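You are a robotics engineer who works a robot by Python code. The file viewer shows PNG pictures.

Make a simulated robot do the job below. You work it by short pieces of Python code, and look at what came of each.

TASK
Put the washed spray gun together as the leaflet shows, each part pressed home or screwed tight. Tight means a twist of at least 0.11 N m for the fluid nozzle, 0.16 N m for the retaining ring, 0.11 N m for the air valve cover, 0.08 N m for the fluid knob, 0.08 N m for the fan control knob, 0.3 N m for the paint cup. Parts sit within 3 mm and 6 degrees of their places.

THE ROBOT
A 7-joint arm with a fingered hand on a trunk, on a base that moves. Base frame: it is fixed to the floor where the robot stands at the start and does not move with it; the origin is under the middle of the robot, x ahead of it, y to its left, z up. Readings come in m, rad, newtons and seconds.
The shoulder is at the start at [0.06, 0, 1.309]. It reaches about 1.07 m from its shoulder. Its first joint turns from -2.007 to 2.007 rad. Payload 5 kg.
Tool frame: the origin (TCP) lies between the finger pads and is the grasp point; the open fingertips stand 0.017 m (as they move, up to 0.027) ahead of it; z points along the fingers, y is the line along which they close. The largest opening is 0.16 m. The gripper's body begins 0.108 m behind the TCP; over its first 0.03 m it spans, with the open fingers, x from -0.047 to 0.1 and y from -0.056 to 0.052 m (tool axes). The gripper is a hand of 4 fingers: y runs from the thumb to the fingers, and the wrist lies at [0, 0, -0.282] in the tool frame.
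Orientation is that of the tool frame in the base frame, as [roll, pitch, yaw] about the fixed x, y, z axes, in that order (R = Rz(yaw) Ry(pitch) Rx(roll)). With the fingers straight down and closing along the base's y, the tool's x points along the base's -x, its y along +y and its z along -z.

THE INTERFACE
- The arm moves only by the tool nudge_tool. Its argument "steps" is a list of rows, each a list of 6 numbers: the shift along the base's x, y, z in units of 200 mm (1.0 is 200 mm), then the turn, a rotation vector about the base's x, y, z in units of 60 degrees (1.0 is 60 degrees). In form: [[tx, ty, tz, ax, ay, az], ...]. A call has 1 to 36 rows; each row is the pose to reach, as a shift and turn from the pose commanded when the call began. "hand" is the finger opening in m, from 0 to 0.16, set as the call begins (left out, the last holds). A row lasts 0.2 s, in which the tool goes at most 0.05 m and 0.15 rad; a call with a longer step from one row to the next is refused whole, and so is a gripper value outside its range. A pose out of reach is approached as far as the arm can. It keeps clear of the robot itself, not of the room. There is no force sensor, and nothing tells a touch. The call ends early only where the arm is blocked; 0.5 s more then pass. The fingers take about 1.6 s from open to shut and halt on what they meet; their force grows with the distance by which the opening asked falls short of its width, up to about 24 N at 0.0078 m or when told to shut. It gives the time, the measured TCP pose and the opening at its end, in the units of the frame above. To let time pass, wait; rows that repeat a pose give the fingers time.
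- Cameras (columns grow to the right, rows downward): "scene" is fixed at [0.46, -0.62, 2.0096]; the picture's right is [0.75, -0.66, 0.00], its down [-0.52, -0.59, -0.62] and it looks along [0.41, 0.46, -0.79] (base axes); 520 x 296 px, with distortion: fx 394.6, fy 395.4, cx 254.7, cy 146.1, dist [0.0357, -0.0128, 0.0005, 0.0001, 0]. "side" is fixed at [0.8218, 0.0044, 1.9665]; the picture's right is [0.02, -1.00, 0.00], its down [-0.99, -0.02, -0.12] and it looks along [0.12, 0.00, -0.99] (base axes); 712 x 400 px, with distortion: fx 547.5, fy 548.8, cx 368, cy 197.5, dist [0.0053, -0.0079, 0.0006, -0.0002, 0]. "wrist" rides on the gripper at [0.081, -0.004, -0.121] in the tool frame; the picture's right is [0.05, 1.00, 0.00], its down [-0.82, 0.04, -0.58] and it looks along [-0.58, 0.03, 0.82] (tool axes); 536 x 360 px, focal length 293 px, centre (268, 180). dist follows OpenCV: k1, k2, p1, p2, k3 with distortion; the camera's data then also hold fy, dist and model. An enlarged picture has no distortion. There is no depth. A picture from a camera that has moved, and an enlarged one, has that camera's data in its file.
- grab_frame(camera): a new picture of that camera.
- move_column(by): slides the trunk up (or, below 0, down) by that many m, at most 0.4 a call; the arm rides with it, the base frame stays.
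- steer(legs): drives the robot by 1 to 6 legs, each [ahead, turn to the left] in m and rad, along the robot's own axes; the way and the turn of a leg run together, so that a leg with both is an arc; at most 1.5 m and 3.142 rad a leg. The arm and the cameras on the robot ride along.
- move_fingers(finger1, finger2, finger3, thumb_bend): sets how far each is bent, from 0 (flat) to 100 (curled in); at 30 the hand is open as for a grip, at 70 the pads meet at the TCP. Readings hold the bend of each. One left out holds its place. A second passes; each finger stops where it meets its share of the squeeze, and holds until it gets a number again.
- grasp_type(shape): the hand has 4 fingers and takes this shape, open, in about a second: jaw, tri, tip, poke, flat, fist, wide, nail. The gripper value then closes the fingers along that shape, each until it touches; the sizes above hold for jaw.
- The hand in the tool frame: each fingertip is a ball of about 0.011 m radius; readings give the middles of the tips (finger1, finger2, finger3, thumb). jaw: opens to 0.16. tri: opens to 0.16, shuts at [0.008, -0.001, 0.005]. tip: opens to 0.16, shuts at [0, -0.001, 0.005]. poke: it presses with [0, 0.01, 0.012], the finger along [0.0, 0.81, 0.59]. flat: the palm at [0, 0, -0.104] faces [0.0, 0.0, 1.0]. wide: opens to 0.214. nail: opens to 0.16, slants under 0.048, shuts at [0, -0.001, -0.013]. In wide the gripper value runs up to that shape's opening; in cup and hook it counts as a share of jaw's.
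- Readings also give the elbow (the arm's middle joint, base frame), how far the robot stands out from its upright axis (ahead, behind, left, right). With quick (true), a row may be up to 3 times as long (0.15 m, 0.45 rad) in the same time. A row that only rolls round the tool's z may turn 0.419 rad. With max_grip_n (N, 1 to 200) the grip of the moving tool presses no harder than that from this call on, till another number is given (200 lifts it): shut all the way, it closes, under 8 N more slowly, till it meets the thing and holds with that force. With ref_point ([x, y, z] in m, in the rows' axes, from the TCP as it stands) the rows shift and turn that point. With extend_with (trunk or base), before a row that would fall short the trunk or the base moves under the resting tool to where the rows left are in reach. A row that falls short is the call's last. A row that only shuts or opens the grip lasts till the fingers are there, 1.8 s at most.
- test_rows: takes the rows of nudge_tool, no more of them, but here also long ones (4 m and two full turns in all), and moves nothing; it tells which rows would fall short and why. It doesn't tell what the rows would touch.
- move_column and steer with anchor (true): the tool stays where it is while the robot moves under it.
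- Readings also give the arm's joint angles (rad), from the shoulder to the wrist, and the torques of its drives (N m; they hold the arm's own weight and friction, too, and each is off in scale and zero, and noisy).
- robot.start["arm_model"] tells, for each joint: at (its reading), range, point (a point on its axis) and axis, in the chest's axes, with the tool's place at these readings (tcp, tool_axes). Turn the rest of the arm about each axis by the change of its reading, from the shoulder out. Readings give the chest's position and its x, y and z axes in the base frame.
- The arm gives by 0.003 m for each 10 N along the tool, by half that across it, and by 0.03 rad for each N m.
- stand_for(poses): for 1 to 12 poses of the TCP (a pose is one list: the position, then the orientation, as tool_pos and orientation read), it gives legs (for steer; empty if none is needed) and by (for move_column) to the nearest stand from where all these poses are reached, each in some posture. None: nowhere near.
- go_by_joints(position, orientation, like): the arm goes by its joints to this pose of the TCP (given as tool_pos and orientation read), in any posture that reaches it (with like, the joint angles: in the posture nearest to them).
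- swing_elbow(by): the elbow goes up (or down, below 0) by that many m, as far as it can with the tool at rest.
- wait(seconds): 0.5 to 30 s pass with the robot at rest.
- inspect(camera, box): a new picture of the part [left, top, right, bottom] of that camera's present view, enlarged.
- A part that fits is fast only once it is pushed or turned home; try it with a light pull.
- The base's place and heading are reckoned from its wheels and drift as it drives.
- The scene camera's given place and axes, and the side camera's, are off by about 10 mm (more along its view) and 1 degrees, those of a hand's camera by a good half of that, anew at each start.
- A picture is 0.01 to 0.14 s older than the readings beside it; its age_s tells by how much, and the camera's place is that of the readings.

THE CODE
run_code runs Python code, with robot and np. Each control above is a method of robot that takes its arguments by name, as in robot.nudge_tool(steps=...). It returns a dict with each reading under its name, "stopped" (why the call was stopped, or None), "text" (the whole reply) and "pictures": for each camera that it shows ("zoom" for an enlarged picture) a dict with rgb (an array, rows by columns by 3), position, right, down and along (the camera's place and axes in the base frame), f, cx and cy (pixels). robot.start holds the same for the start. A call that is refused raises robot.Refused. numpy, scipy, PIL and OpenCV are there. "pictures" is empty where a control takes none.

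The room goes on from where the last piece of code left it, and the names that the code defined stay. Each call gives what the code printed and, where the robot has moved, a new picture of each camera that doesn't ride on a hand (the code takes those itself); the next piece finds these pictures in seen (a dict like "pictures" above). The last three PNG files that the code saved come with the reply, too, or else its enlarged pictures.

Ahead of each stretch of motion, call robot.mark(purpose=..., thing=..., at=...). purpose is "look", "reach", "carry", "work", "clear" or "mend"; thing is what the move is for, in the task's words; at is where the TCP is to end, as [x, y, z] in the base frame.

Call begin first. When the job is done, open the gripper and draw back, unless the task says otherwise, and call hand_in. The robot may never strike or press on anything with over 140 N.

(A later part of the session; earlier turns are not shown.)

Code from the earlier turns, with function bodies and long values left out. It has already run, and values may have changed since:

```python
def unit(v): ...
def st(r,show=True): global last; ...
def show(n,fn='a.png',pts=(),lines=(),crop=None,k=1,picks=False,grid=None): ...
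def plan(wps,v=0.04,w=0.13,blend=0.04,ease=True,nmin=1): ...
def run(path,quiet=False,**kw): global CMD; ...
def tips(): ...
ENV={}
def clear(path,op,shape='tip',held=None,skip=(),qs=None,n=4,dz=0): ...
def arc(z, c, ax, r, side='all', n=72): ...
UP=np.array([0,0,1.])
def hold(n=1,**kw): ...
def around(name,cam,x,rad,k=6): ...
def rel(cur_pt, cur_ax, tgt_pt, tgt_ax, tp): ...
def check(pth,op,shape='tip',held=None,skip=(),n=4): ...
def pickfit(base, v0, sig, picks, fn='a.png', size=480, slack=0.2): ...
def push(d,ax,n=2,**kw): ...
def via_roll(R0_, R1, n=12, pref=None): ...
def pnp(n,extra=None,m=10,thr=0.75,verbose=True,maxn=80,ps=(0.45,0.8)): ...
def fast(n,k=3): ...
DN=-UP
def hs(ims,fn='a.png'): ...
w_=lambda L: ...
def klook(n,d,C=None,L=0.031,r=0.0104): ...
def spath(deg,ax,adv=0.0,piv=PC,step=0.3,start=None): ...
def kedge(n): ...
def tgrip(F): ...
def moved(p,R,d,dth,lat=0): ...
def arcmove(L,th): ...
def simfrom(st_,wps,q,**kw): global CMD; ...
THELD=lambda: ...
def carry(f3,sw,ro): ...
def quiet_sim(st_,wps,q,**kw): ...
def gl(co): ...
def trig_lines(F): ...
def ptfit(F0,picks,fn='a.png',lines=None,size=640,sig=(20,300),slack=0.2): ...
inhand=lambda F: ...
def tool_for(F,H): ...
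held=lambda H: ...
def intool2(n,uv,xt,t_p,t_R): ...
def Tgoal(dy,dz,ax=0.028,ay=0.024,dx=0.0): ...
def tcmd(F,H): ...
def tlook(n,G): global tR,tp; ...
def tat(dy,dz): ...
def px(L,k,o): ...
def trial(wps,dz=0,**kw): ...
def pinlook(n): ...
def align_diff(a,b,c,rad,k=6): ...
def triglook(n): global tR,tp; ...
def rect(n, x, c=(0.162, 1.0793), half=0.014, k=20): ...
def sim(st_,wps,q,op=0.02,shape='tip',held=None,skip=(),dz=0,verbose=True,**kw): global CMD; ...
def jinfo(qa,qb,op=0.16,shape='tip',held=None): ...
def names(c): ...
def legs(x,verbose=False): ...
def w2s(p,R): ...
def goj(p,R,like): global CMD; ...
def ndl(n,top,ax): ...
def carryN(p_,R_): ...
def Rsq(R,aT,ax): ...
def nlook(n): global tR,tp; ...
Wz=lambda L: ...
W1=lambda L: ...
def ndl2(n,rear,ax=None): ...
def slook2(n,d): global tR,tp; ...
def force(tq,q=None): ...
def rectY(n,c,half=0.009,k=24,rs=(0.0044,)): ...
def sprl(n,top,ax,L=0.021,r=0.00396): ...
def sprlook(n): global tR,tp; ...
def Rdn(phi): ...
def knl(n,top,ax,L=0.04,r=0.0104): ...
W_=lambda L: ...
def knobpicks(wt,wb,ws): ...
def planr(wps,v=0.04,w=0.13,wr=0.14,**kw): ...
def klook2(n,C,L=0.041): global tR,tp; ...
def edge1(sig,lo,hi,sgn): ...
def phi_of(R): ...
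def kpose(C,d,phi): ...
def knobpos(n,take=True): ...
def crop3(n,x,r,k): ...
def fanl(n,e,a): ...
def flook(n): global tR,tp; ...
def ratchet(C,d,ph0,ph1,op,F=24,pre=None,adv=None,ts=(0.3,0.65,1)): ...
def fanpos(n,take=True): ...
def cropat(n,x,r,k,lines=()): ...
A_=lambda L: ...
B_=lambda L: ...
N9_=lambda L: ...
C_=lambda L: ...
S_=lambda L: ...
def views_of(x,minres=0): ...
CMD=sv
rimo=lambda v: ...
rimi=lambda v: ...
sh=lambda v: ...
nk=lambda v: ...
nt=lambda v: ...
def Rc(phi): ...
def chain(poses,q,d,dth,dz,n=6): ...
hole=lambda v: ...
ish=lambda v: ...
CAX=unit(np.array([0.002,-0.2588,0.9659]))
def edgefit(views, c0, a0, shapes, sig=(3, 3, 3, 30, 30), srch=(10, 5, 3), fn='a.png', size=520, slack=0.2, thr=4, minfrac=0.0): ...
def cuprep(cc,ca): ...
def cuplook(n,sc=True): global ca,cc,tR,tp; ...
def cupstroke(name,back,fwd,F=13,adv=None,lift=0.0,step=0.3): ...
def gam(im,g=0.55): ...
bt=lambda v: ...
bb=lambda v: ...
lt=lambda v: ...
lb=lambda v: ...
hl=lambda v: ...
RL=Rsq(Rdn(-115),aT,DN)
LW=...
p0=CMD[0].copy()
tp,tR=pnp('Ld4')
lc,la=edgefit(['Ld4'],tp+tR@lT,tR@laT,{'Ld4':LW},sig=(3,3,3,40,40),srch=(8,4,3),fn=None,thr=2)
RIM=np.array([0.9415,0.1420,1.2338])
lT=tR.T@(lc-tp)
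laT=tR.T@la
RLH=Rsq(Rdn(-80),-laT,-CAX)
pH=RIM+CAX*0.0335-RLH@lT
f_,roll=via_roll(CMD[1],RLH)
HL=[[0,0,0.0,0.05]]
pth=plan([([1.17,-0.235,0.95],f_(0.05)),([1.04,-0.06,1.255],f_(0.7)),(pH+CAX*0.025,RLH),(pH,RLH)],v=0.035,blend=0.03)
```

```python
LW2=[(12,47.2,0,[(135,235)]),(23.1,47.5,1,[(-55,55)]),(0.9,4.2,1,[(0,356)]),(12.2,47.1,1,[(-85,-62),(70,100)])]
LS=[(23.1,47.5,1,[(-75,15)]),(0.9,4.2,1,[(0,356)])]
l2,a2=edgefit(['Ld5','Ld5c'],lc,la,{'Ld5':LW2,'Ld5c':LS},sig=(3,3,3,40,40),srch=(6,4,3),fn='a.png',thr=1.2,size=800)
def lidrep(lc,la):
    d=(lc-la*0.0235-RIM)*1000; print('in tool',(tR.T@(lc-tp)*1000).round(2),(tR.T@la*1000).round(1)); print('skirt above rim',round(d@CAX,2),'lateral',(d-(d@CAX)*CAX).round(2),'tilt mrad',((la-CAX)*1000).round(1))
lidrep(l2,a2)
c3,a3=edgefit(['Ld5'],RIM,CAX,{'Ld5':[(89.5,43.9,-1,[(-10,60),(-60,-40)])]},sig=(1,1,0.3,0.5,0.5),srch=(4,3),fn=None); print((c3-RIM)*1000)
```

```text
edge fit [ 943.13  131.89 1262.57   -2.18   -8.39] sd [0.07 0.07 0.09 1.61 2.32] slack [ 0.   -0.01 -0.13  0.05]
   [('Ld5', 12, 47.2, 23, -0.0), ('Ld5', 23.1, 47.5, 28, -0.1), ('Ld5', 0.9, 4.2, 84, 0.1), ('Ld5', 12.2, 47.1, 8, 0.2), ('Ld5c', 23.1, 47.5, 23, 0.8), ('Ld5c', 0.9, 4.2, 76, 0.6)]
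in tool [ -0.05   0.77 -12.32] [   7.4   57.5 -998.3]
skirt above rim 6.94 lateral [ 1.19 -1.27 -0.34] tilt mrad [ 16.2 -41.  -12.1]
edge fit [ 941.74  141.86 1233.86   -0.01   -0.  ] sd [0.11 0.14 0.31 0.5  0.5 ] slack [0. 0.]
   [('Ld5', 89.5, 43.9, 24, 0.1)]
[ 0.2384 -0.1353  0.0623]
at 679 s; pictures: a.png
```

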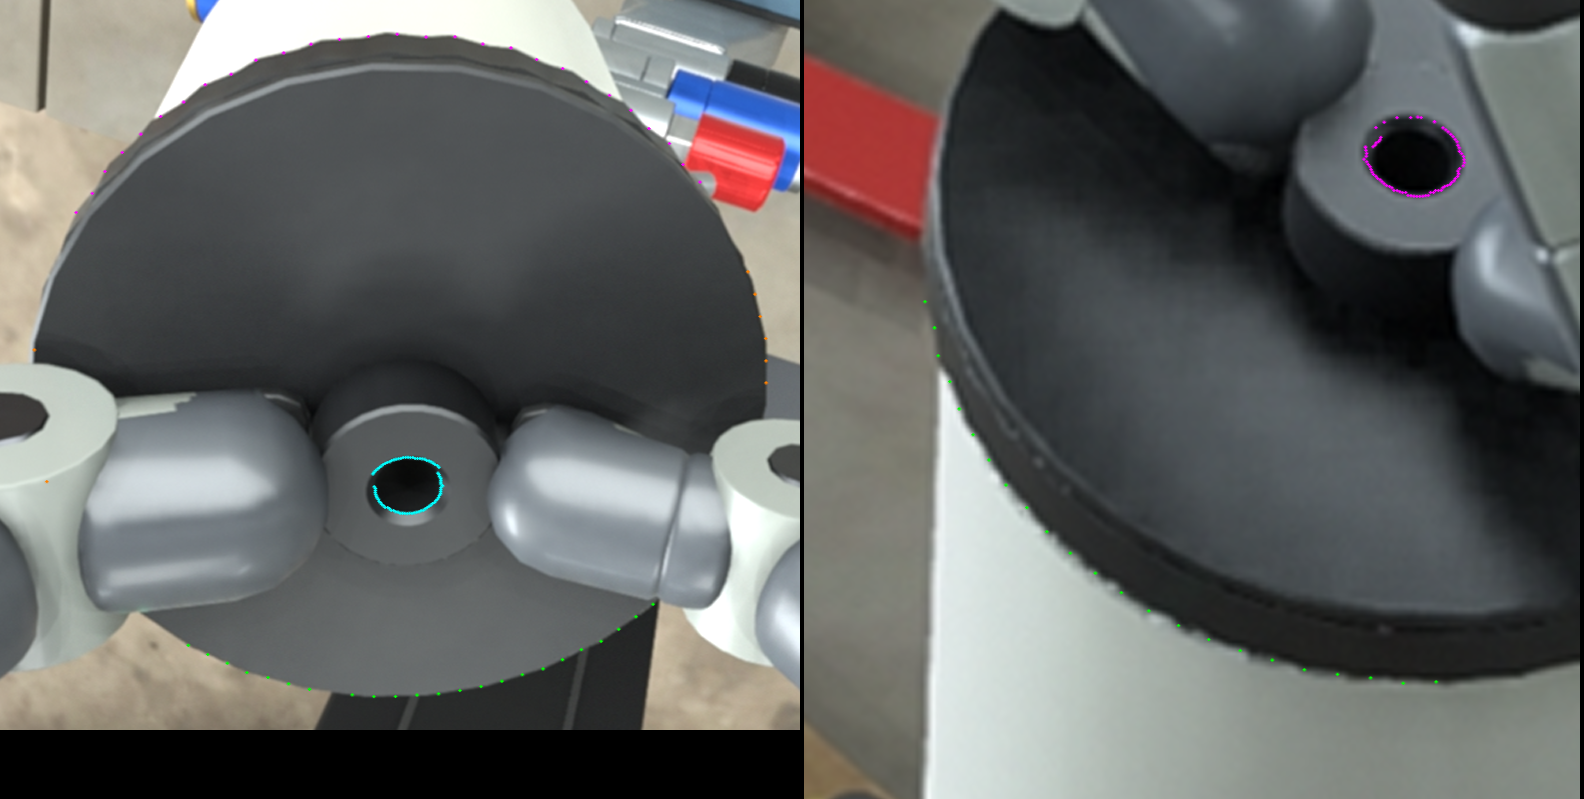

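```python
lc,la=l2,a2; lT=tR.T@(lc-tp); laT=tR.T@la
pn,Rn=rel(lc-la*0.0235,la,RIM+CAX*0.0022,CAX,tp)
run(plan([(pn,Rn)],v=0.003,w=0.02)); tq0=np.array(last['joint torques'])
def lidlook(n):
    global tp,tR,lc,la
    fast(n); tp,tR=pnp(n); m=n+'c'; around(m,'scene',RIM-CAX*0.02,[0.075,0.07],6)
    lc,la=edgefit([n,m],tp+tR@lT,tR@laT,{n:LW2,m:LS},sig=(3,3,3,40,40),srch=(8,4,3),fn='a.png',thr=1.2,size=600); lidrep(lc,la)
    c3,a3=edgefit([n],RIM,CAX,{n:[(89.5,43.9,-1,[(-10,60),(-60,-40)])]},sig=(1,1,0.3,0.5,0.5),srch=(4,3),fn=None); print('cup seen',((c3-RIM)*1000).round(2))
lidlook('Ld6')
```

```text
t 680.2 stop None pos [0.9419, 0.1351, 1.248] dev mm [ 1.3 -0.1 -1.5] mrad [-4.5  2.2  1.1] open 0.0191 q [0.141, 0.044, 0.168, 2.07, -0.099, 1.206, 0.951] cz 1.3079
Ld6 matches 59 vis-meas [-0.44  0.15  0.33 -0.38  0.19 -1.36] vis-cmd [ 0.43  0.1  -0.89] [-5.   1.4  0.3]
edge fit [ 940.94  136.84 1260.48    0.24    1.74] sd [0.08 0.07 0.1  1.52 2.45] slack [ 0.   -0.01 -0.35  0.08]
   [('Ld6', 12, 47.2, 24, 0.0), ('Ld6', 23.1, 47.5, 28, -0.0), ('Ld6', 0.9, 4.2, 85, 0.0), ('Ld6', 12.2, 47.1, 8, 0.2), ('Ld6c', 23.1, 47.5, 23, 0.7), ('Ld6c', 0.9, 4.2, 79, 0.5)]
in tool [ -0.07   0.75 -12.28] [   8.    55.8 -998.4]
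skirt above rim 3.6 lateral [-0.69  1.76  0.47] tilt mrad [3.4 4.1 1.1]
edge fit [ 942.05  142.12 1233.83   -0.01   -0.  ] sd [0.11 0.13 0.29 0.5  0.5 ] slack [-0. -0.]
   [('Ld6', 89.5, 43.9, 24, 0.0)]
cup seen [0.55 0.12 0.03]
at 680 s; pictures: scene, side, z.png, a.png
```

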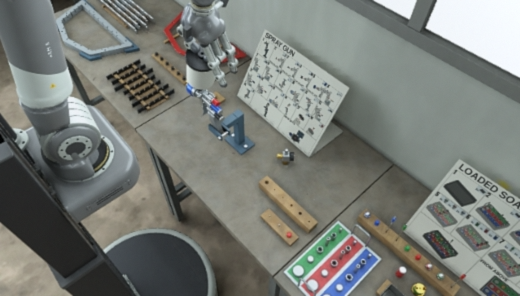

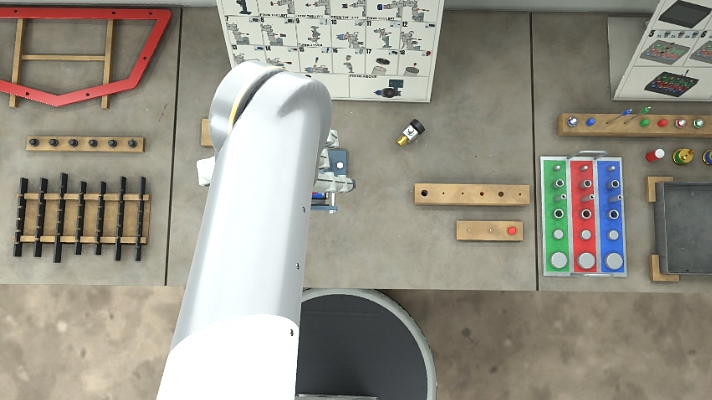

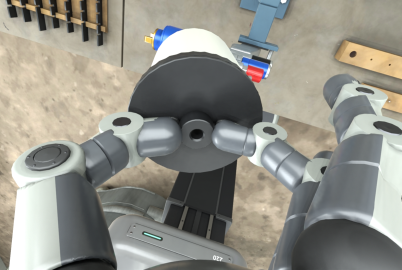

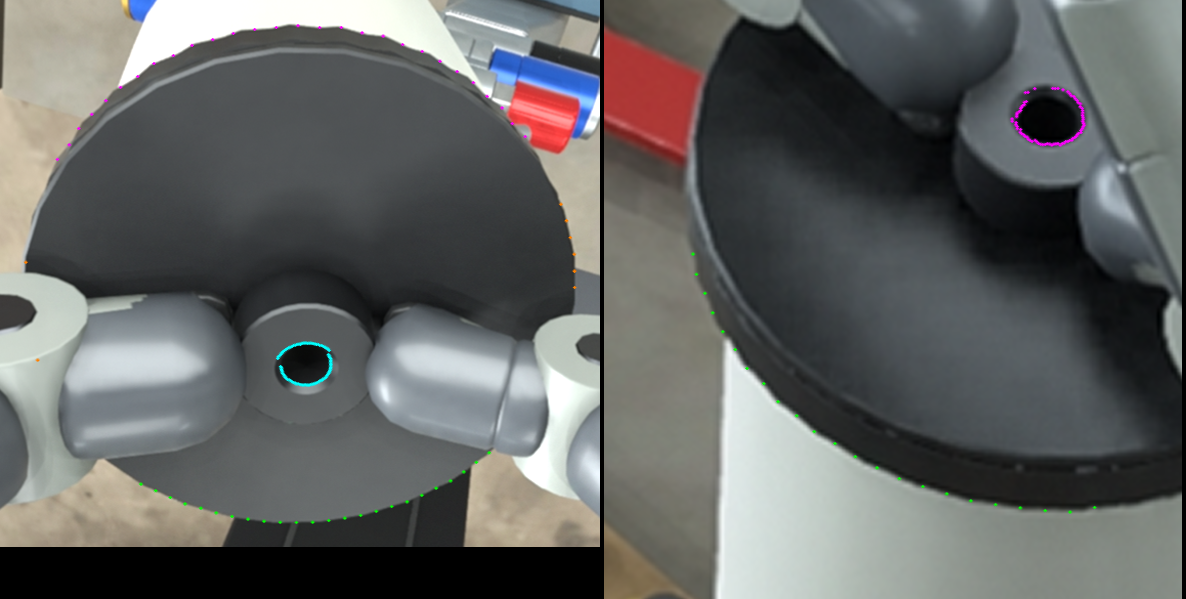

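```python
lT=tR.T@(lc-tp); laT=tR.T@la
pn=CMD[0]+np.array([0.0009,-0.0015,-0.0004])-CAX*0.0025
run([((pn+CMD[0])/2,CMD[1]),(pn,CMD[1])]); tq0=np.array(last['joint torques'])
lidlook('Ld7')
```

```text
t 680.8 stop None pos [0.9429, 0.1341, 1.2456] dev mm [ 1.4 -0.2 -1.1] mrad [-3.5  2.4  1.1] open 0.0191 q [0.141, 0.049, 0.166, 2.072, -0.098, 1.199, 0.949] cz 1.3079
Ld7 matches 60 vis-meas [-0.41  0.09 -0.34 -0.29  0.2  -1.32] vis-cmd [ 0.47 -0.17 -0.45] [-4.5  1.4  0.4]
edge fit [ 941.88  135.7  1258.1     0.54   -2.14] sd [0.07 0.07 0.1  1.57 2.46] slack [ 0.   -0.01 -0.12  0.01]
   [('Ld7', 12, 47.2, 24, -0.0), ('Ld7', 23.1, 47.5, 28, -0.2), ('Ld7', 0.9, 4.2, 84, 0.1), ('Ld7', 12.2, 47.1, 7, 0.9), ('Ld7c', 23.1, 47.5, 23, 0.7), ('Ld7c', 0.9, 4.2, 84, 0.6)]
in tool [ -0.07   0.76 -12.28] [   8.1   58.  -998.3]
skirt above rim 1.6 lateral [0.24 0.16 0.04] tilt mrad [4.1 1.6 0.4]
edge fit [ 941.85  142.19 1233.84   -0.01   -0.  ] sd [0.11 0.14 0.3  0.5  0.5 ] slack [-0. -0.]
   [('Ld7', 89.5, 43.9, 24, -0.1)]
cup seen [0.35 0.19 0.04]
at 681 s; pictures: scene, side, z.png, a.png
```

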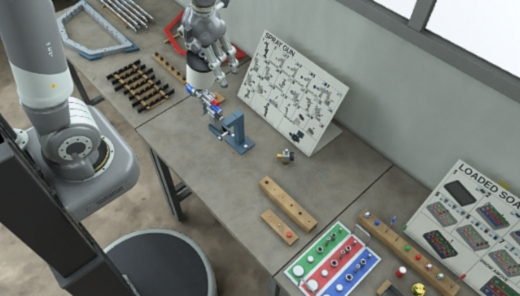

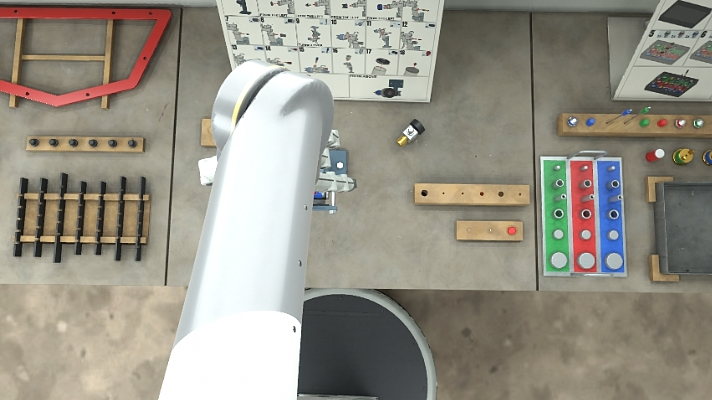

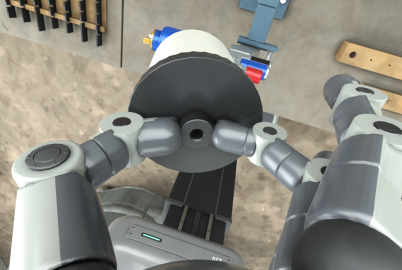

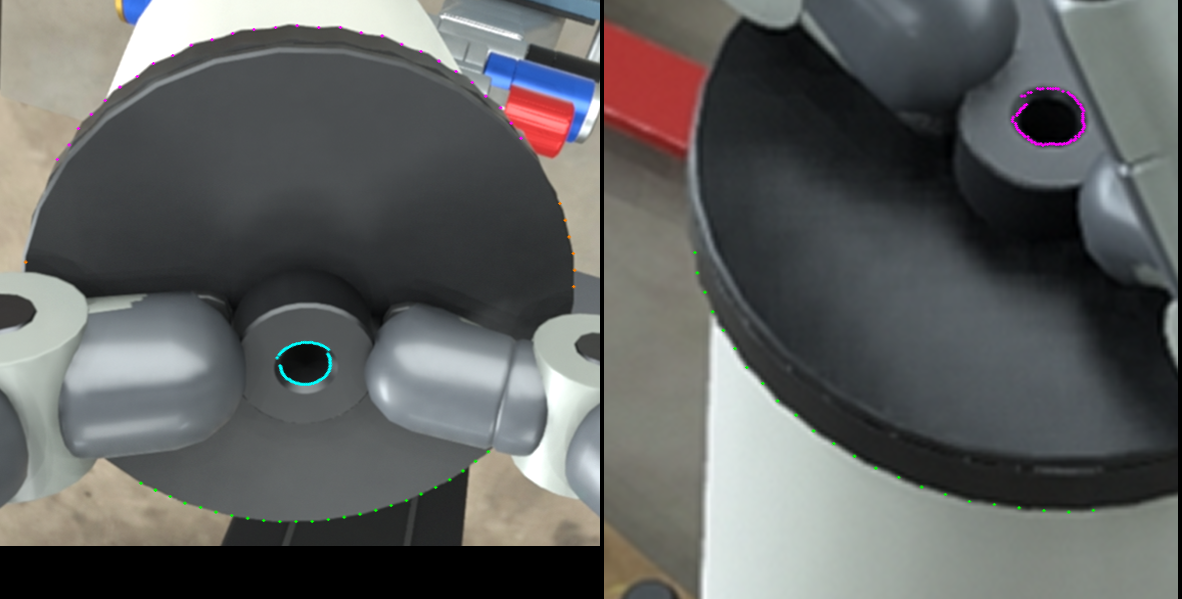

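```python
robot.mark(purpose='work',thing='cup lid',at=list(CMD[0]-CAX*0.011))
push(11,-CAX,5); tips(); print(force(np.array(last['joint torques'])-tq0))
lidlook('Ld8')
```

```text
t 682.0 stop None pos [0.9416, 0.1349, 1.2384] dev mm [ 0.2 -2.3  2.3] mrad [ 2.1 -0.7 -0.6] open 0.0195 q [0.14, 0.059, 0.168, 2.084, -0.082, 1.169, 0.956] cz 1.308
tips [[0.0299, 0.0946, 0.0044], [0.0, 0.0207, -0.0121], [-0.0302, 0.1067, -0.0006], [0.0007, -0.0225, -0.0149]] bend [28.0, 71.0, 16.0, 56.0] open 0.0195
(array([-0.5, -0. , -5.6]), array([ 0.09, -0.17,  0.14,  0.18,  0.07, -0.33, -0.03]))
Ld8 matches 57 vis-meas [-0.41  0.76 -0.82 -0.48  0.33 -0.68] vis-cmd [ 0.04 -1.4   1.54] [-0.1  0.4 -0.2]
edge fit [ 941.42  137.3  1249.8    -3.28   10.5 ] sd [0.07 0.07 0.1  1.53 2.52] slack [ 0.01 -0.01 -0.2  -0.1 ]
   [('Ld8', 12, 47.2, 24, 0.0), ('Ld8', 23.1, 47.5, 27, -0.1), ('Ld8', 0.9, 4.2, 84, -0.0), ('Ld8', 12.2, 47.1, 8, 0.3), ('Ld8c', 23.1, 47.5, 23, 0.6), ('Ld8c', 0.9, 4.2, 75, 0.5)]
in tool [ -0.04   0.66 -12.62] [   6.6   44.9 -999. ]
skirt above rim -6.83 lateral [-0.09 -0.61 -0.16] tilt mrad [-0.9  9.5  2.5]
edge fit [ 941.75  141.78 1233.84   -0.01    0.  ] sd [0.11 0.13 0.3  0.5  0.5 ] slack [0. 0.]
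   [('Ld8', 89.5, 43.9, 24, -0.0)]
cup seen [ 0.25 -0.22  0.04]
at 682 s; pictures: scene, side, z.png, a.png
```

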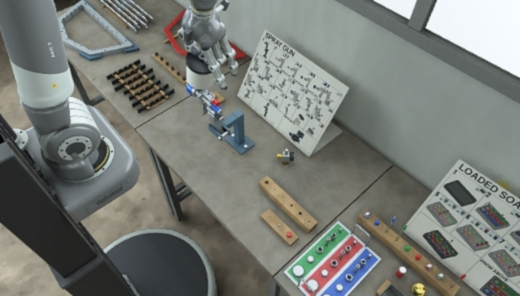

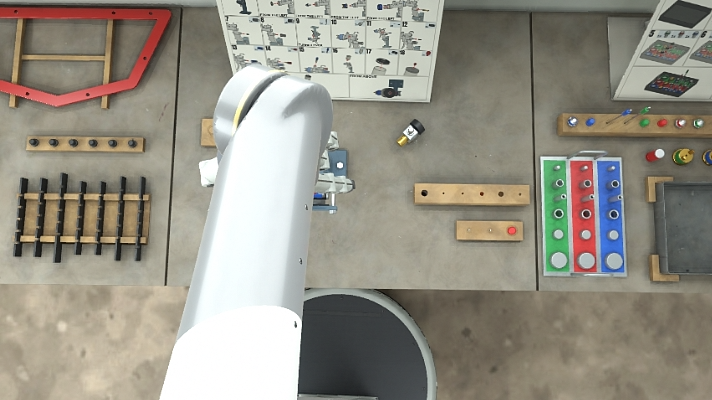

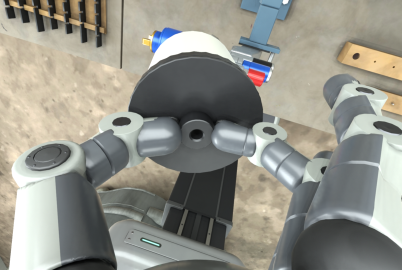

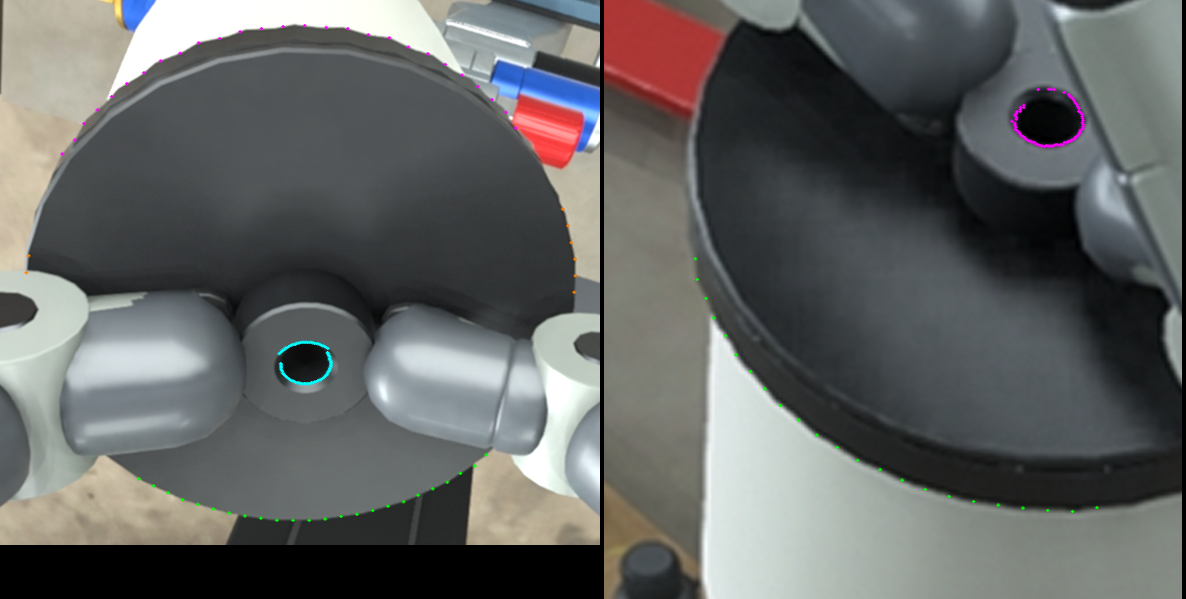

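```python
lT=tR.T@(lc-tp); laT=tR.T@la
push(3.5,-CAX,2); tips(); print(force(np.array(last['joint torques'])-tq0))
lidlook('Ld9')
```

```text
t 682.7 stop None pos [0.9411, 0.1367, 1.2358] dev mm [-0.3 -1.4  3.1] mrad [ 0.1 -1.1 -1.7] open 0.0203 q [0.138, 0.063, 0.168, 2.086, -0.077, 1.161, 0.958] cz 1.31
tips [[0.0299, 0.0946, 0.0044], [-0.0002, 0.0201, -0.0122], [-0.0302, 0.1067, -0.0006], [-0.0009, -0.0205, -0.0148]] bend [28.0, 71.0, 16.0, 56.0] open 0.0203
(array([ -0.4,   2.2, -11.9]), array([-0.07, -0.18,  0.06,  0.18, -0.07, -0.36,  0.03]))
Ld9 matches 56 vis-meas [ 0.08  0.6   0.28 -0.02  0.05  0.35] vis-cmd [ 0.01 -1.29  3.53] [ 1.  -2.7 -0.1]
edge fit [ 941.31  137.72 1249.27   -4.71    9.48] sd [0.07 0.07 0.1  1.52 2.31] slack [-0.   -0.    0.09 -0.17]
   [('Ld9', 12, 47.2, 25, -0.1), ('Ld9', 23.1, 47.5, 27, -0.1), ('Ld9', 0.9, 4.2, 84, 0.0), ('Ld9', 12.2, 47.1, 8, 0.4), ('Ld9c', 23.1, 47.5, 23, 0.5), ('Ld9c', 0.9, 4.2, 78, 0.3)]
in tool [ -0.14   1.04 -13.58] [   3.6   34.8 -999.4]
skirt above rim -7.45 lateral [-0.02 -0.54 -0.14] tilt mrad [-8.6 17.6  4.5]
edge fit [ 941.56  142.04 1233.83   -0.01   -0.  ] sd [0.11 0.13 0.29 0.5  0.5 ] slack [-0.  0.]
   [('Ld9', 89.5, 43.9, 24, -0.1)]
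cup seen [0.06 0.04 0.03]
at 683 s; pictures: scene, side, z.png, a.png
```

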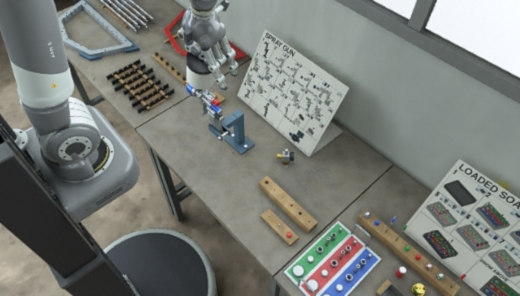

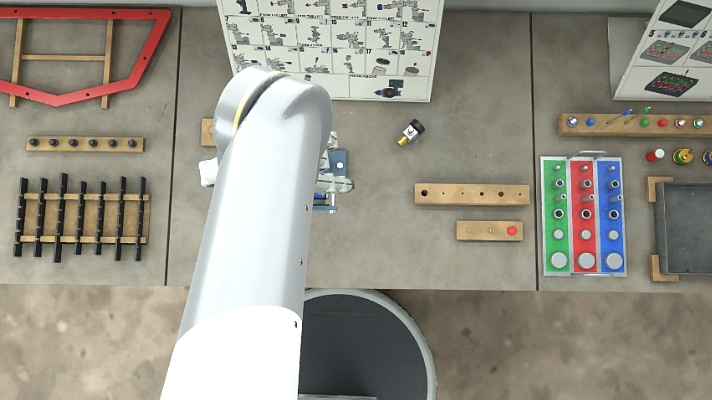

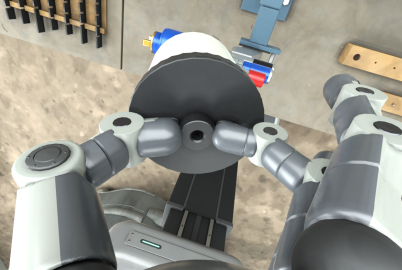

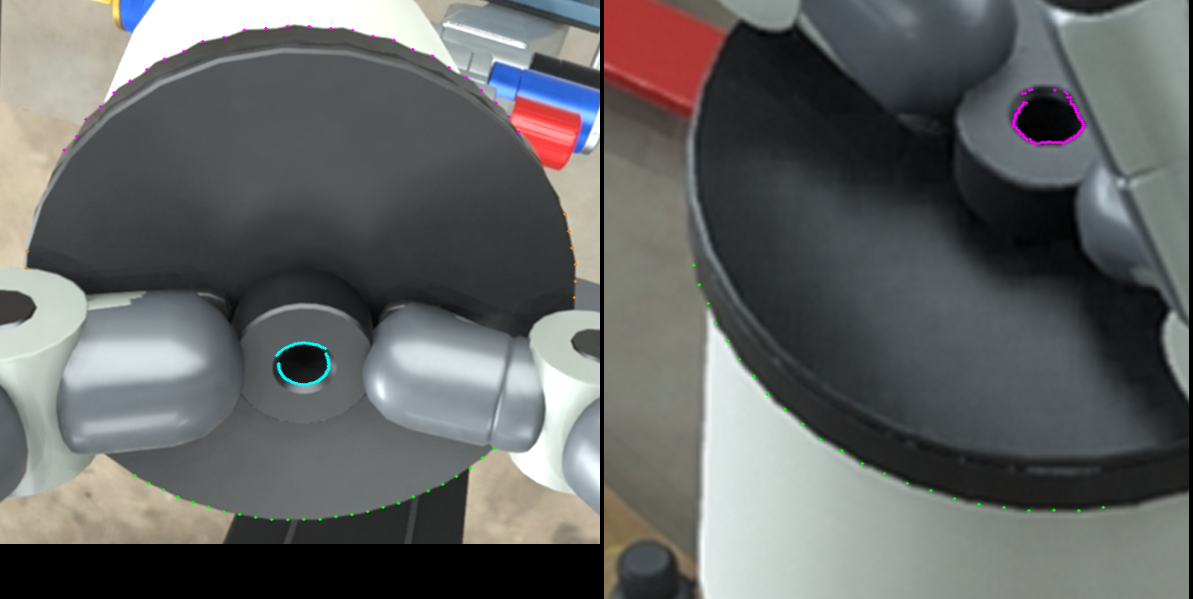

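```python
lT=tR.T@(lc-tp); laT=tR.T@la
push(3.5,-CAX,2); tips(); print(force(np.array(last['joint torques'])-tq0))
lidlook('Ld10')
```

```text
t 683.5 stop None pos [0.9426, 0.1379, 1.2346] dev mm [ 1.2 -1.1  5.3] mrad [ 5.4 -2.2 -1.5] open 0.0211 q [0.138, 0.065, 0.168, 2.087, -0.073, 1.157, 0.956] cz 1.31
tips [[0.0299, 0.0946, 0.0044], [-0.0002, 0.0201, -0.0122], [-0.0302, 0.1067, -0.0006], [0.0002, -0.0204, -0.0155]] bend [28.0, 71.0, 16.0, 56.0] open 0.0211
(array([  1.4,   2.3, -17.4]), array([ 0.07, -0.03,  0.1 ,  0.02, -0.03, -0.05,  0.07]))
Ld10 matches 56 vis-meas [-0.27 -0.08  0.06 -1.15  0.01 -0.6 ] vis-cmd [ 0.5  -1.47  5.91] [ 3.8 -2.5 -0. ]
edge fit [ 941.87  138.04 1248.55    8.37   -8.13] sd [0.08 0.07 0.1  1.56 2.39] slack [ 0.01 -0.01 -0.39 -0.  ]
   [('Ld10', 12, 47.2, 25, -0.0), ('Ld10', 23.1, 47.5, 28, -0.2), ('Ld10', 0.9, 4.2, 84, -0.0), ('Ld10', 12.2, 47.1, 8, 0.2), ('Ld10c', 23.1, 47.5, 23, 0.3), ('Ld10c', 0.9, 4.2, 79, -0.0)]
in tool [ -0.1    1.34 -13.94] [  10.4   44.2 -999. ]
skirt above rim -8.23 lateral [ 0.34 -0.17 -0.05] tilt mrad [-0.   7.   1.9]
edge fit [ 941.88  142.01 1233.84   -0.02   -0.  ] sd [0.11 0.13 0.3  0.5  0.5 ] slack [-0. -0.]
   [('Ld10', 89.5, 43.9, 24, -0.0)]
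cup seen [0.38 0.01 0.04]
at 683 s; pictures: scene, side, z.png, a.png
```

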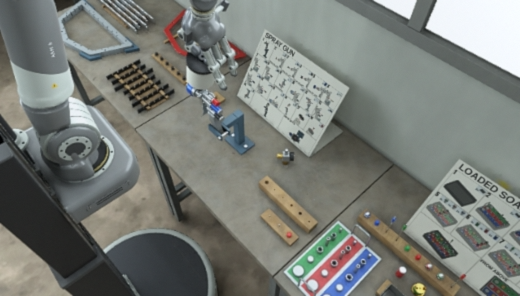

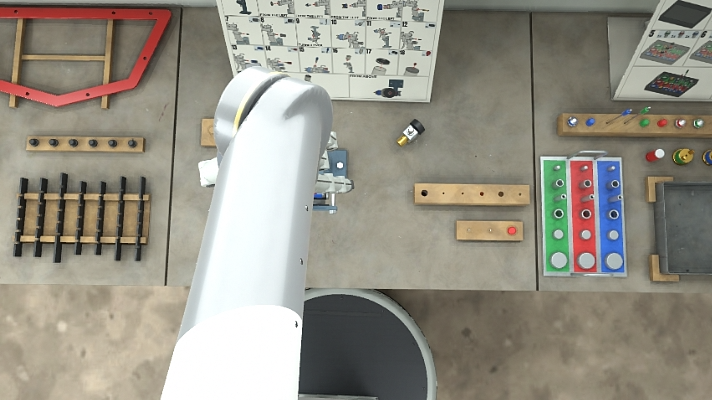

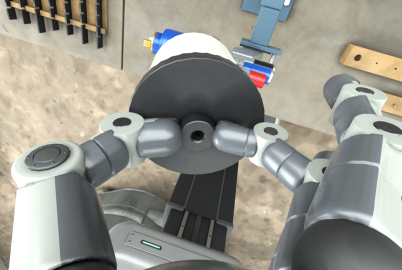

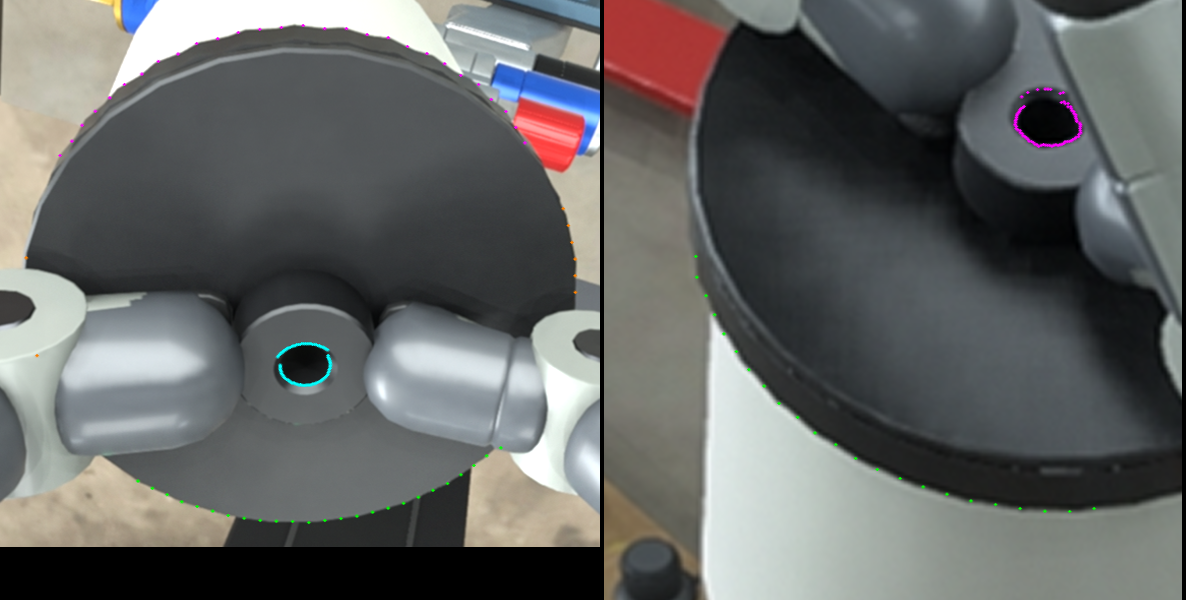

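```python
lT=tR.T@(lc-tp); laT=tR.T@la
push(2.5,-CAX,2); tips(); print(force(np.array(last['joint torques'])-tq0))
lidlook('Ld11')
```

```text
t 684.0 stop None pos [0.9426, 0.138, 1.2343] dev mm [ 1.2 -1.6  7.4] mrad [ 5.7 -4.2  0.5] open 0.0216 q [0.138, 0.065, 0.168, 2.087, -0.072, 1.155, 0.956] cz 1.31
tips [[0.0299, 0.0946, 0.0044], [-0.0002, 0.0201, -0.0122], [-0.0302, 0.1067, -0.0006], [0.0002, -0.0204, -0.0155]] bend [28.0, 71.0, 16.0, 56.0] open 0.0216
(array([  1.3,   2.6, -23.1]), array([ 0.04, -0.07,  0.05,  0.08,  0.03, -0.15, -0.02]))
Ld11 matches 56 vis-meas [-0.48 -0.03  0.13 -1.15  0.33 -1.6 ] vis-cmd [ 0.31 -1.96  8.06] [ 4.4 -3.7 -0. ]
edge fit [ 941.67  138.13 1248.61    0.48   -0.25] sd [0.07 0.07 0.1  1.55 2.4 ] slack [ 0.   -0.   -0.18 -0.02]
   [('Ld11', 12, 47.2, 24, -0.0), ('Ld11', 23.1, 47.5, 28, -0.1), ('Ld11', 0.9, 4.2, 81, 0.1), ('Ld11', 12.2, 47.1, 7, 0.7), ('Ld11c', 23.1, 47.5, 23, 0.3), ('Ld11c', 0.9, 4.2, 82, -0.2)]
in tool [ -0.08   1.34 -14.27] [  10.8   44.6 -998.9]
skirt above rim -8.2 lateral [ 0.16 -0.06 -0.02] tilt mrad [-0.7  6.2  1.6]
edge fit [ 941.69  142.04 1233.84   -0.01   -0.  ] sd [0.11 0.13 0.3  0.5  0.5 ] slack [-0.  0.]
   [('Ld11', 89.5, 43.9, 24, -0.0)]
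cup seen [0.19 0.04 0.04]
at 684 s; pictures: scene, side, z.png, a.png
```

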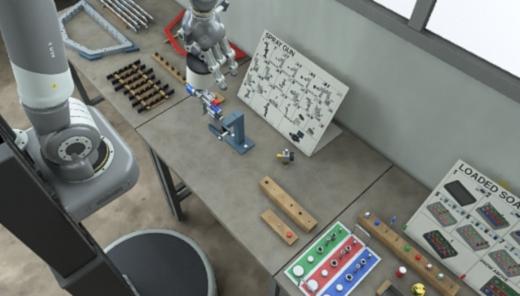

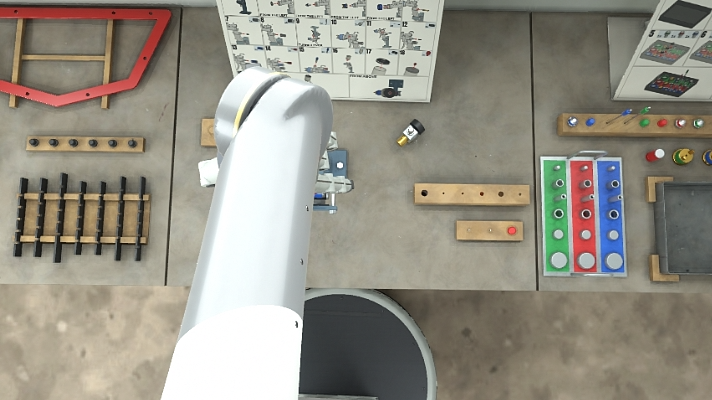

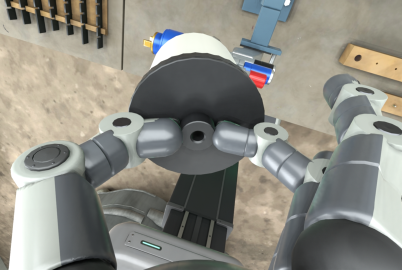

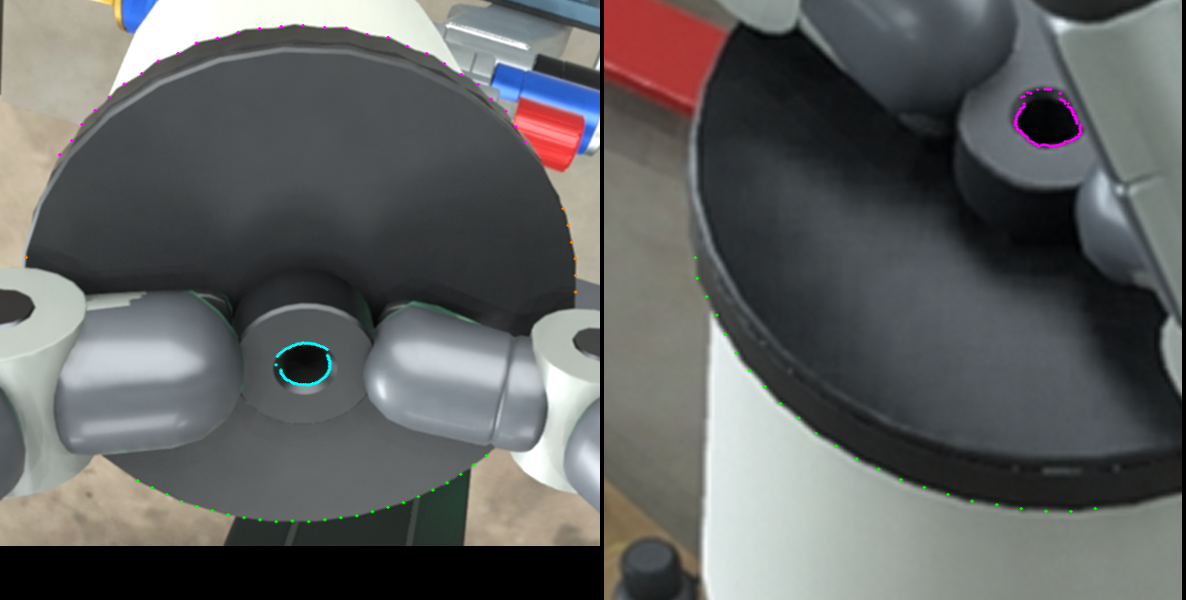

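```python
push(11,CAX,4); tips(); print(force(np.array(last['joint torques'])-tq0))
lT=tR.T@(lc-tp)+[0,0,0.002]
lidlook('Ld12')
```

```text
t 685.1 stop None pos [0.9414, 0.1368, 1.2366] dev mm [-0.1  0.  -0.9] mrad [-1.2  0.7  0.2] open 0.0196 q [0.138, 0.061, 0.168, 2.084, -0.084, 1.169, 0.958] cz 1.308
tips [[0.0299, 0.0946, 0.0044], [-0.0002, 0.0201, -0.0122], [-0.0302, 0.1067, -0.0006], [0.0003, -0.0214, -0.0153]] bend [28.0, 70.0, 16.0, 56.0] open 0.0196
(array([ 0.2,  1. , -0.4]), array([-0.15, -0.11,  0.06,  0.08, -0.27, -0.22,  0.08]))
Ld12 matches 58 vis-meas [-0.5   0.57 -0.35 -0.23  0.64 -1.31] vis-cmd [ 0.26 -0.06 -0.75] [-1.3  1.3  0.1]
edge fit [ 941.68  138.02 1248.71   -3.68   -8.14] sd [0.08 0.07 0.1  1.62 2.4 ] slack [ 0.   -0.   -0.06 -0.11]
   [('Ld12', 12, 47.2, 25, -0.1), ('Ld12', 23.1, 47.5, 28, -0.3), ('Ld12', 0.9, 4.2, 85, 0.0), ('Ld12', 12.2, 47.1, 8, 1.2), ('Ld12c', 23.1, 47.5, 23, 0.5), ('Ld12c', 0.9, 4.2, 79, 0.5)]
in tool [ -0.07   0.95 -12.42] [   5.4   51.6 -998.7]
skirt above rim -8.07 lateral [ 0.15 -0.09 -0.02] tilt mrad [0.  4.1 1.1]
edge fit [ 941.73  142.03 1233.85   -0.01   -0.  ] sd [0.11 0.13 0.3  0.5  0.5 ] slack [-0.  0.]
   [('Ld12', 89.5, 43.9, 24, -0.1)]
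cup seen [0.23 0.03 0.05]
at 685 s; pictures: scene, side, z.png, a.png
```

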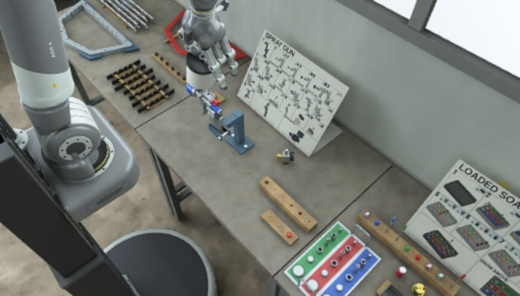

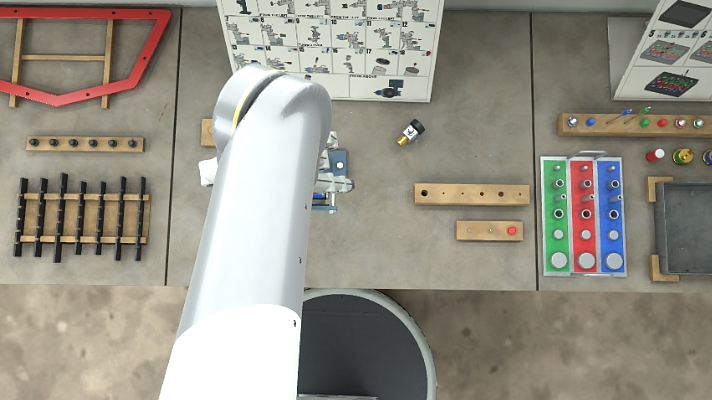

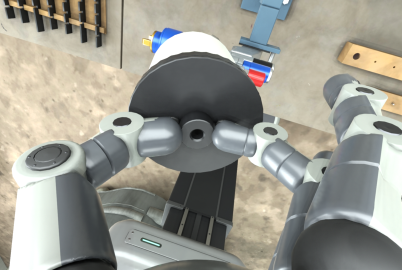

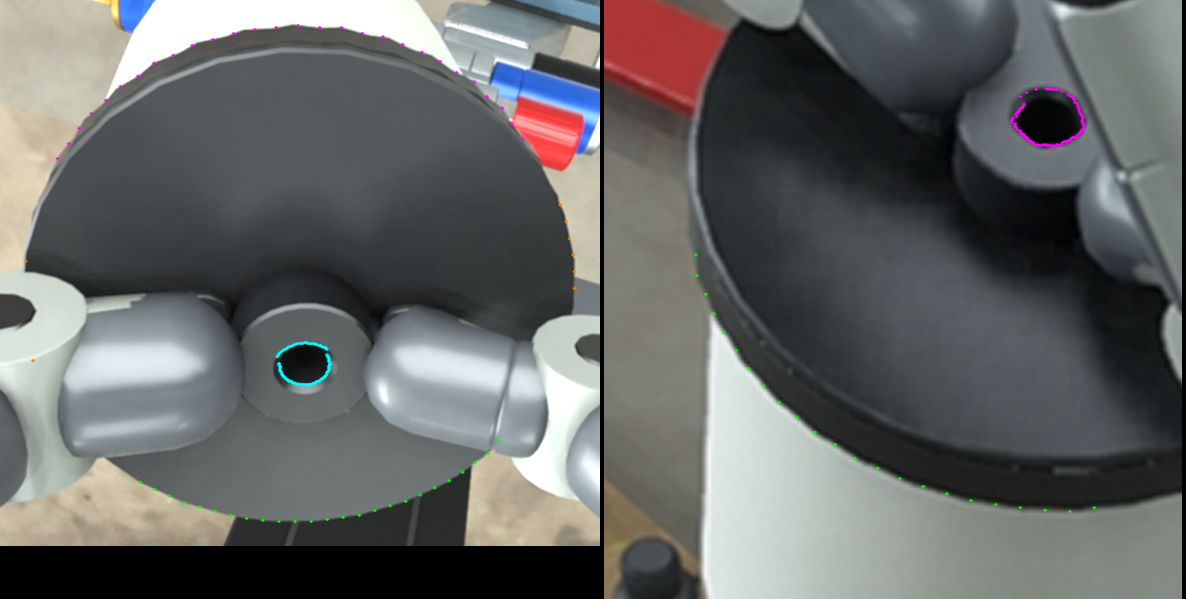

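```python
lT=tR.T@(lc-tp)
push(1.4,CAX,1); tips(); print(force(np.array(last['joint torques'])-tq0))
lidlook('Ld13')
```

```text
t 685.5 stop None pos [0.9411, 0.1359, 1.2368] dev mm [-0.4 -0.5 -2.1] mrad [-3.2  0.4  0.1] open 0.0191 q [0.138, 0.059, 0.166, 2.084, -0.086, 1.171, 0.958] cz 1.3081
tips [[0.0299, 0.0946, 0.0044], [0.0001, 0.021, -0.0111], [-0.0302, 0.1067, -0.0006], [0.0002, -0.0211, -0.0144]] bend [28.0, 70.0, 16.0, 56.0] open 0.0191
(array([ 0.8, -1.5,  0.1]), array([-0.07,  0.09, -0.07, -0.11, -0.08,  0.19,  0.02]))
Ld13 matches 57 vis-meas [-0.45  0.78 -0.25 -0.    0.63 -0.86] vis-cmd [ 0.14 -0.21 -1.65] [-2.8  1.2  0.9]
edge fit [ 941.61  137.93 1248.68   -3.62   -9.67] sd [0.08 0.07 0.1  1.58 2.33] slack [ 0.   -0.   -0.01 -0.2 ]
   [('Ld13', 12, 47.2, 25, -0.1), ('Ld13', 23.1, 47.5, 28, -0.2), ('Ld13', 0.9, 4.2, 84, -0.0), ('Ld13', 12.2, 47.1, 7, 0.6), ('Ld13c', 23.1, 47.5, 23, 0.5), ('Ld13c', 0.9, 4.2, 81, 0.5)]
in tool [  0.01   0.67 -11.86] [   5.1   53.1 -998.6]
skirt above rim -8.07 lateral [ 0.08 -0.18 -0.05] tilt mrad [0.2 4.  1.1]
edge fit [ 941.61  141.93 1233.84   -0.01   -0.  ] sd [0.11 0.13 0.3  0.5  0.5 ] slack [0. 0.]
   [('Ld13', 89.5, 43.9, 24, -0.0)]
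cup seen [ 0.11 -0.07  0.04]
at 685 s; pictures: scene, side, z.png, a.png
```

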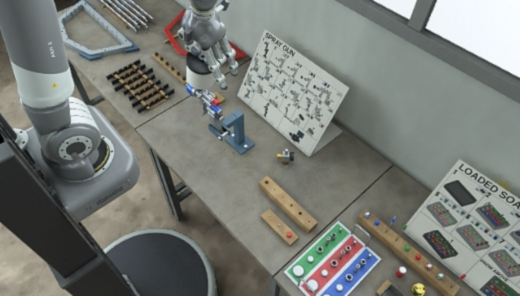

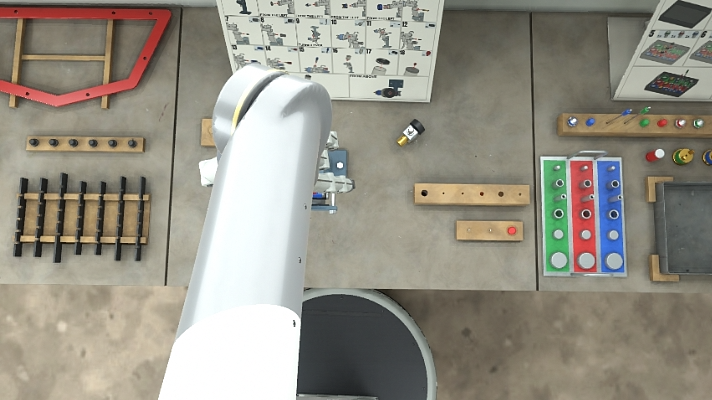

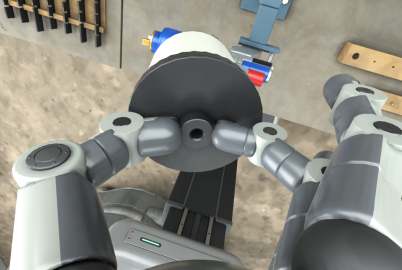

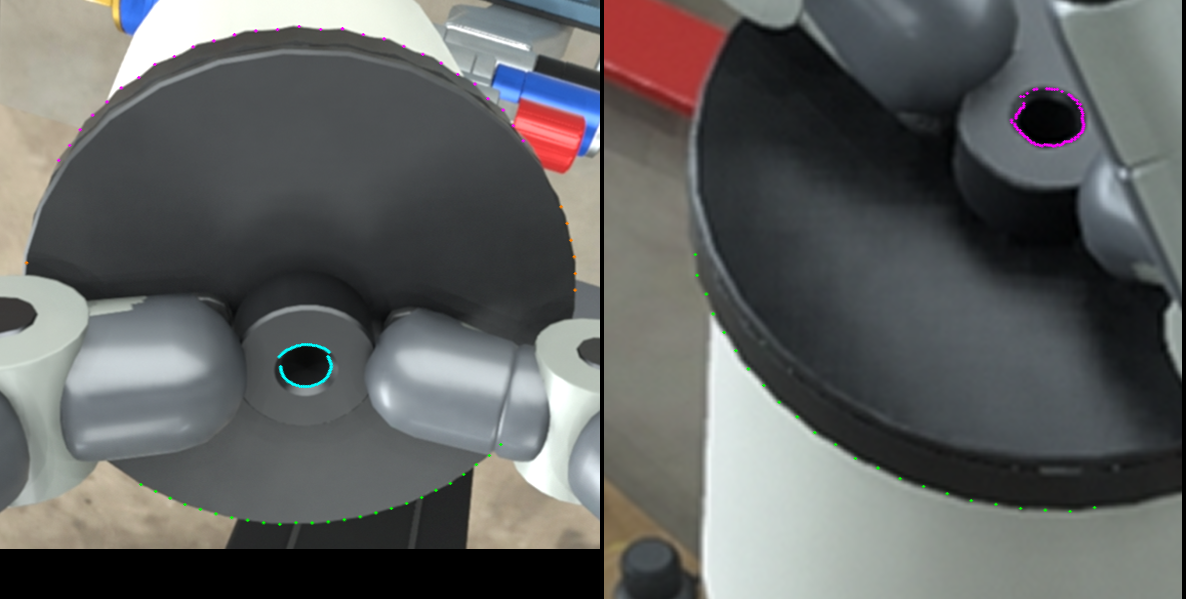

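```python
BOSS=np.array([0.94155,0.1380,1.2487])
tf=lambda v:('a',0,v[5]); le=lambda v:('a',v[7],v[6]); ba=lambda v:('a',v[8],v[6])
pkv={'Fl1':(1,[(tf,px([(150,250),(268,139),(334,200),(215,301)],3,(1074,235))),(le,px([(108,250),(160,135),(255,93),(351,185),(205,326)],3,(1074,235))),(ba,px([(65,185),(110,85),(205,46)],3,(1074,235)))]),
 'Fl2':(1,[(tf,px([(146,262),(281,139),(354,205),(216,318)],3,(1127,284))),(le,px([(96,255),(176,125),(276,85),(371,180),(196,342)],3,(1127,284))),(ba,px([(38,190),(96,72),(201,25)],3,(1127,284)))]),
 'Vt0s':(4,[(tf,[(165,220),(293,222),(229,158),(229,284)]),(le,[(313,228),(220,133)]),(ba,[(103,230),(202,323)])]),
 'Vt0c':(5,[(tf,[(166,228),(271,230),(218,181),(220,277)]),(ba,[(213,345)])])}
vv=pickfit(UP,[899.5,-300,827,0,0,5.6,8,2.5,12],[5,5,5,1,1,2,2,2,4],pkv,'a.png',size=340,slack=0.3)
VENT=vv[:3]/1000; zr2=VENT[2]-vv[8]/1000; print(VENT,zr2)
ENV['cup_in']=('c',RIM-CAX*0.07,RIM-CAX*0.02,0.053)
aT=unit(np.array([0,-2.6/36,1.0])); RVn=Rsq(Rdn(-180),aT,DN)
pV=VENT.copy(); pV[2]=zr2+0.0106; pV=pV-RVn@np.array([0,-0.0015,-0.0128])
p0=CMD[0].copy(); f_,roll=via_roll(CMD[1],RVn); print(np.degrees(roll))
pth=plan([(p0+CAX*0.045,f_(0,0.05)),([0.93,-0.03,1.25],f_(0.5,0.45)),([0.90,-0.28,0.98],f_(1)),(pV+UP*0.06,RVn),(pV+UP*0.022,RVn)],v=0.045,blend=0.035)
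print([(round(((p-RIM)@CAX)*1000),round(np.linalg.norm(np.cross(p-RIM,CAX))*1000)) for p,R in pth[:6]])
check(pth,0.034,'nail',skip=('cup_in',)); print(clear([(pV,RVn)],0.028,'nail'))
```

```text
fit [ 899.12 -300.62  825.82    0.07    0.06    5.72    7.97    1.93   11.43] sd [0.18 0.14 0.35 1.   1.   0.06 0.05 0.2  0.24] slack [-0.04 -0.06  0.05  0.05 -0.16 -0.02  0.06  0.06] 
 res [ 1.2 -0.3  1.6 -1.5  0.6 -0.1  0.1 -0.3  0.3 -0.5  0.4 -0.2  0.8 -0.3  1.7 -1.1  0.2 -1.6  0.6 -0.7  0.5  0.2 -0.5  0.4 -0.5 -0.3 -0.3 -1.  -0.3 -0.1  0.2
  0.4 -0.3 -0.2 -0.3 -0.5  0.2]
[ 0.8991 -0.3006  0.8258] 0.8143917133080402
100.32016764023095
[(27, 1), (51, 15), (53, 44), (55, 73), (56, 101), (58, 130)]
20 every row is in reach ik 0.0 minmargin [1.35 0.33 2.31 0.51 2.6  1.54 0.96] qend [ 0.6   1.08 -0.19  1.67  0.13  0.54  2.04]
   [('rack', 'thumb', 19, 5), ('tray', 'f1', 19, 16), ('vent', 'thumb', 19, 16), ('rack2', 'thumb', 19, 24)]
[('rack', 'thumb', 0, -11), ('rack2', 'thumb', 0, 2), ('vent', 'thumb', 0, 4), ('table', 'thumb', 0, 11)]
at 685 s; pictures: scene, side, a.png
```

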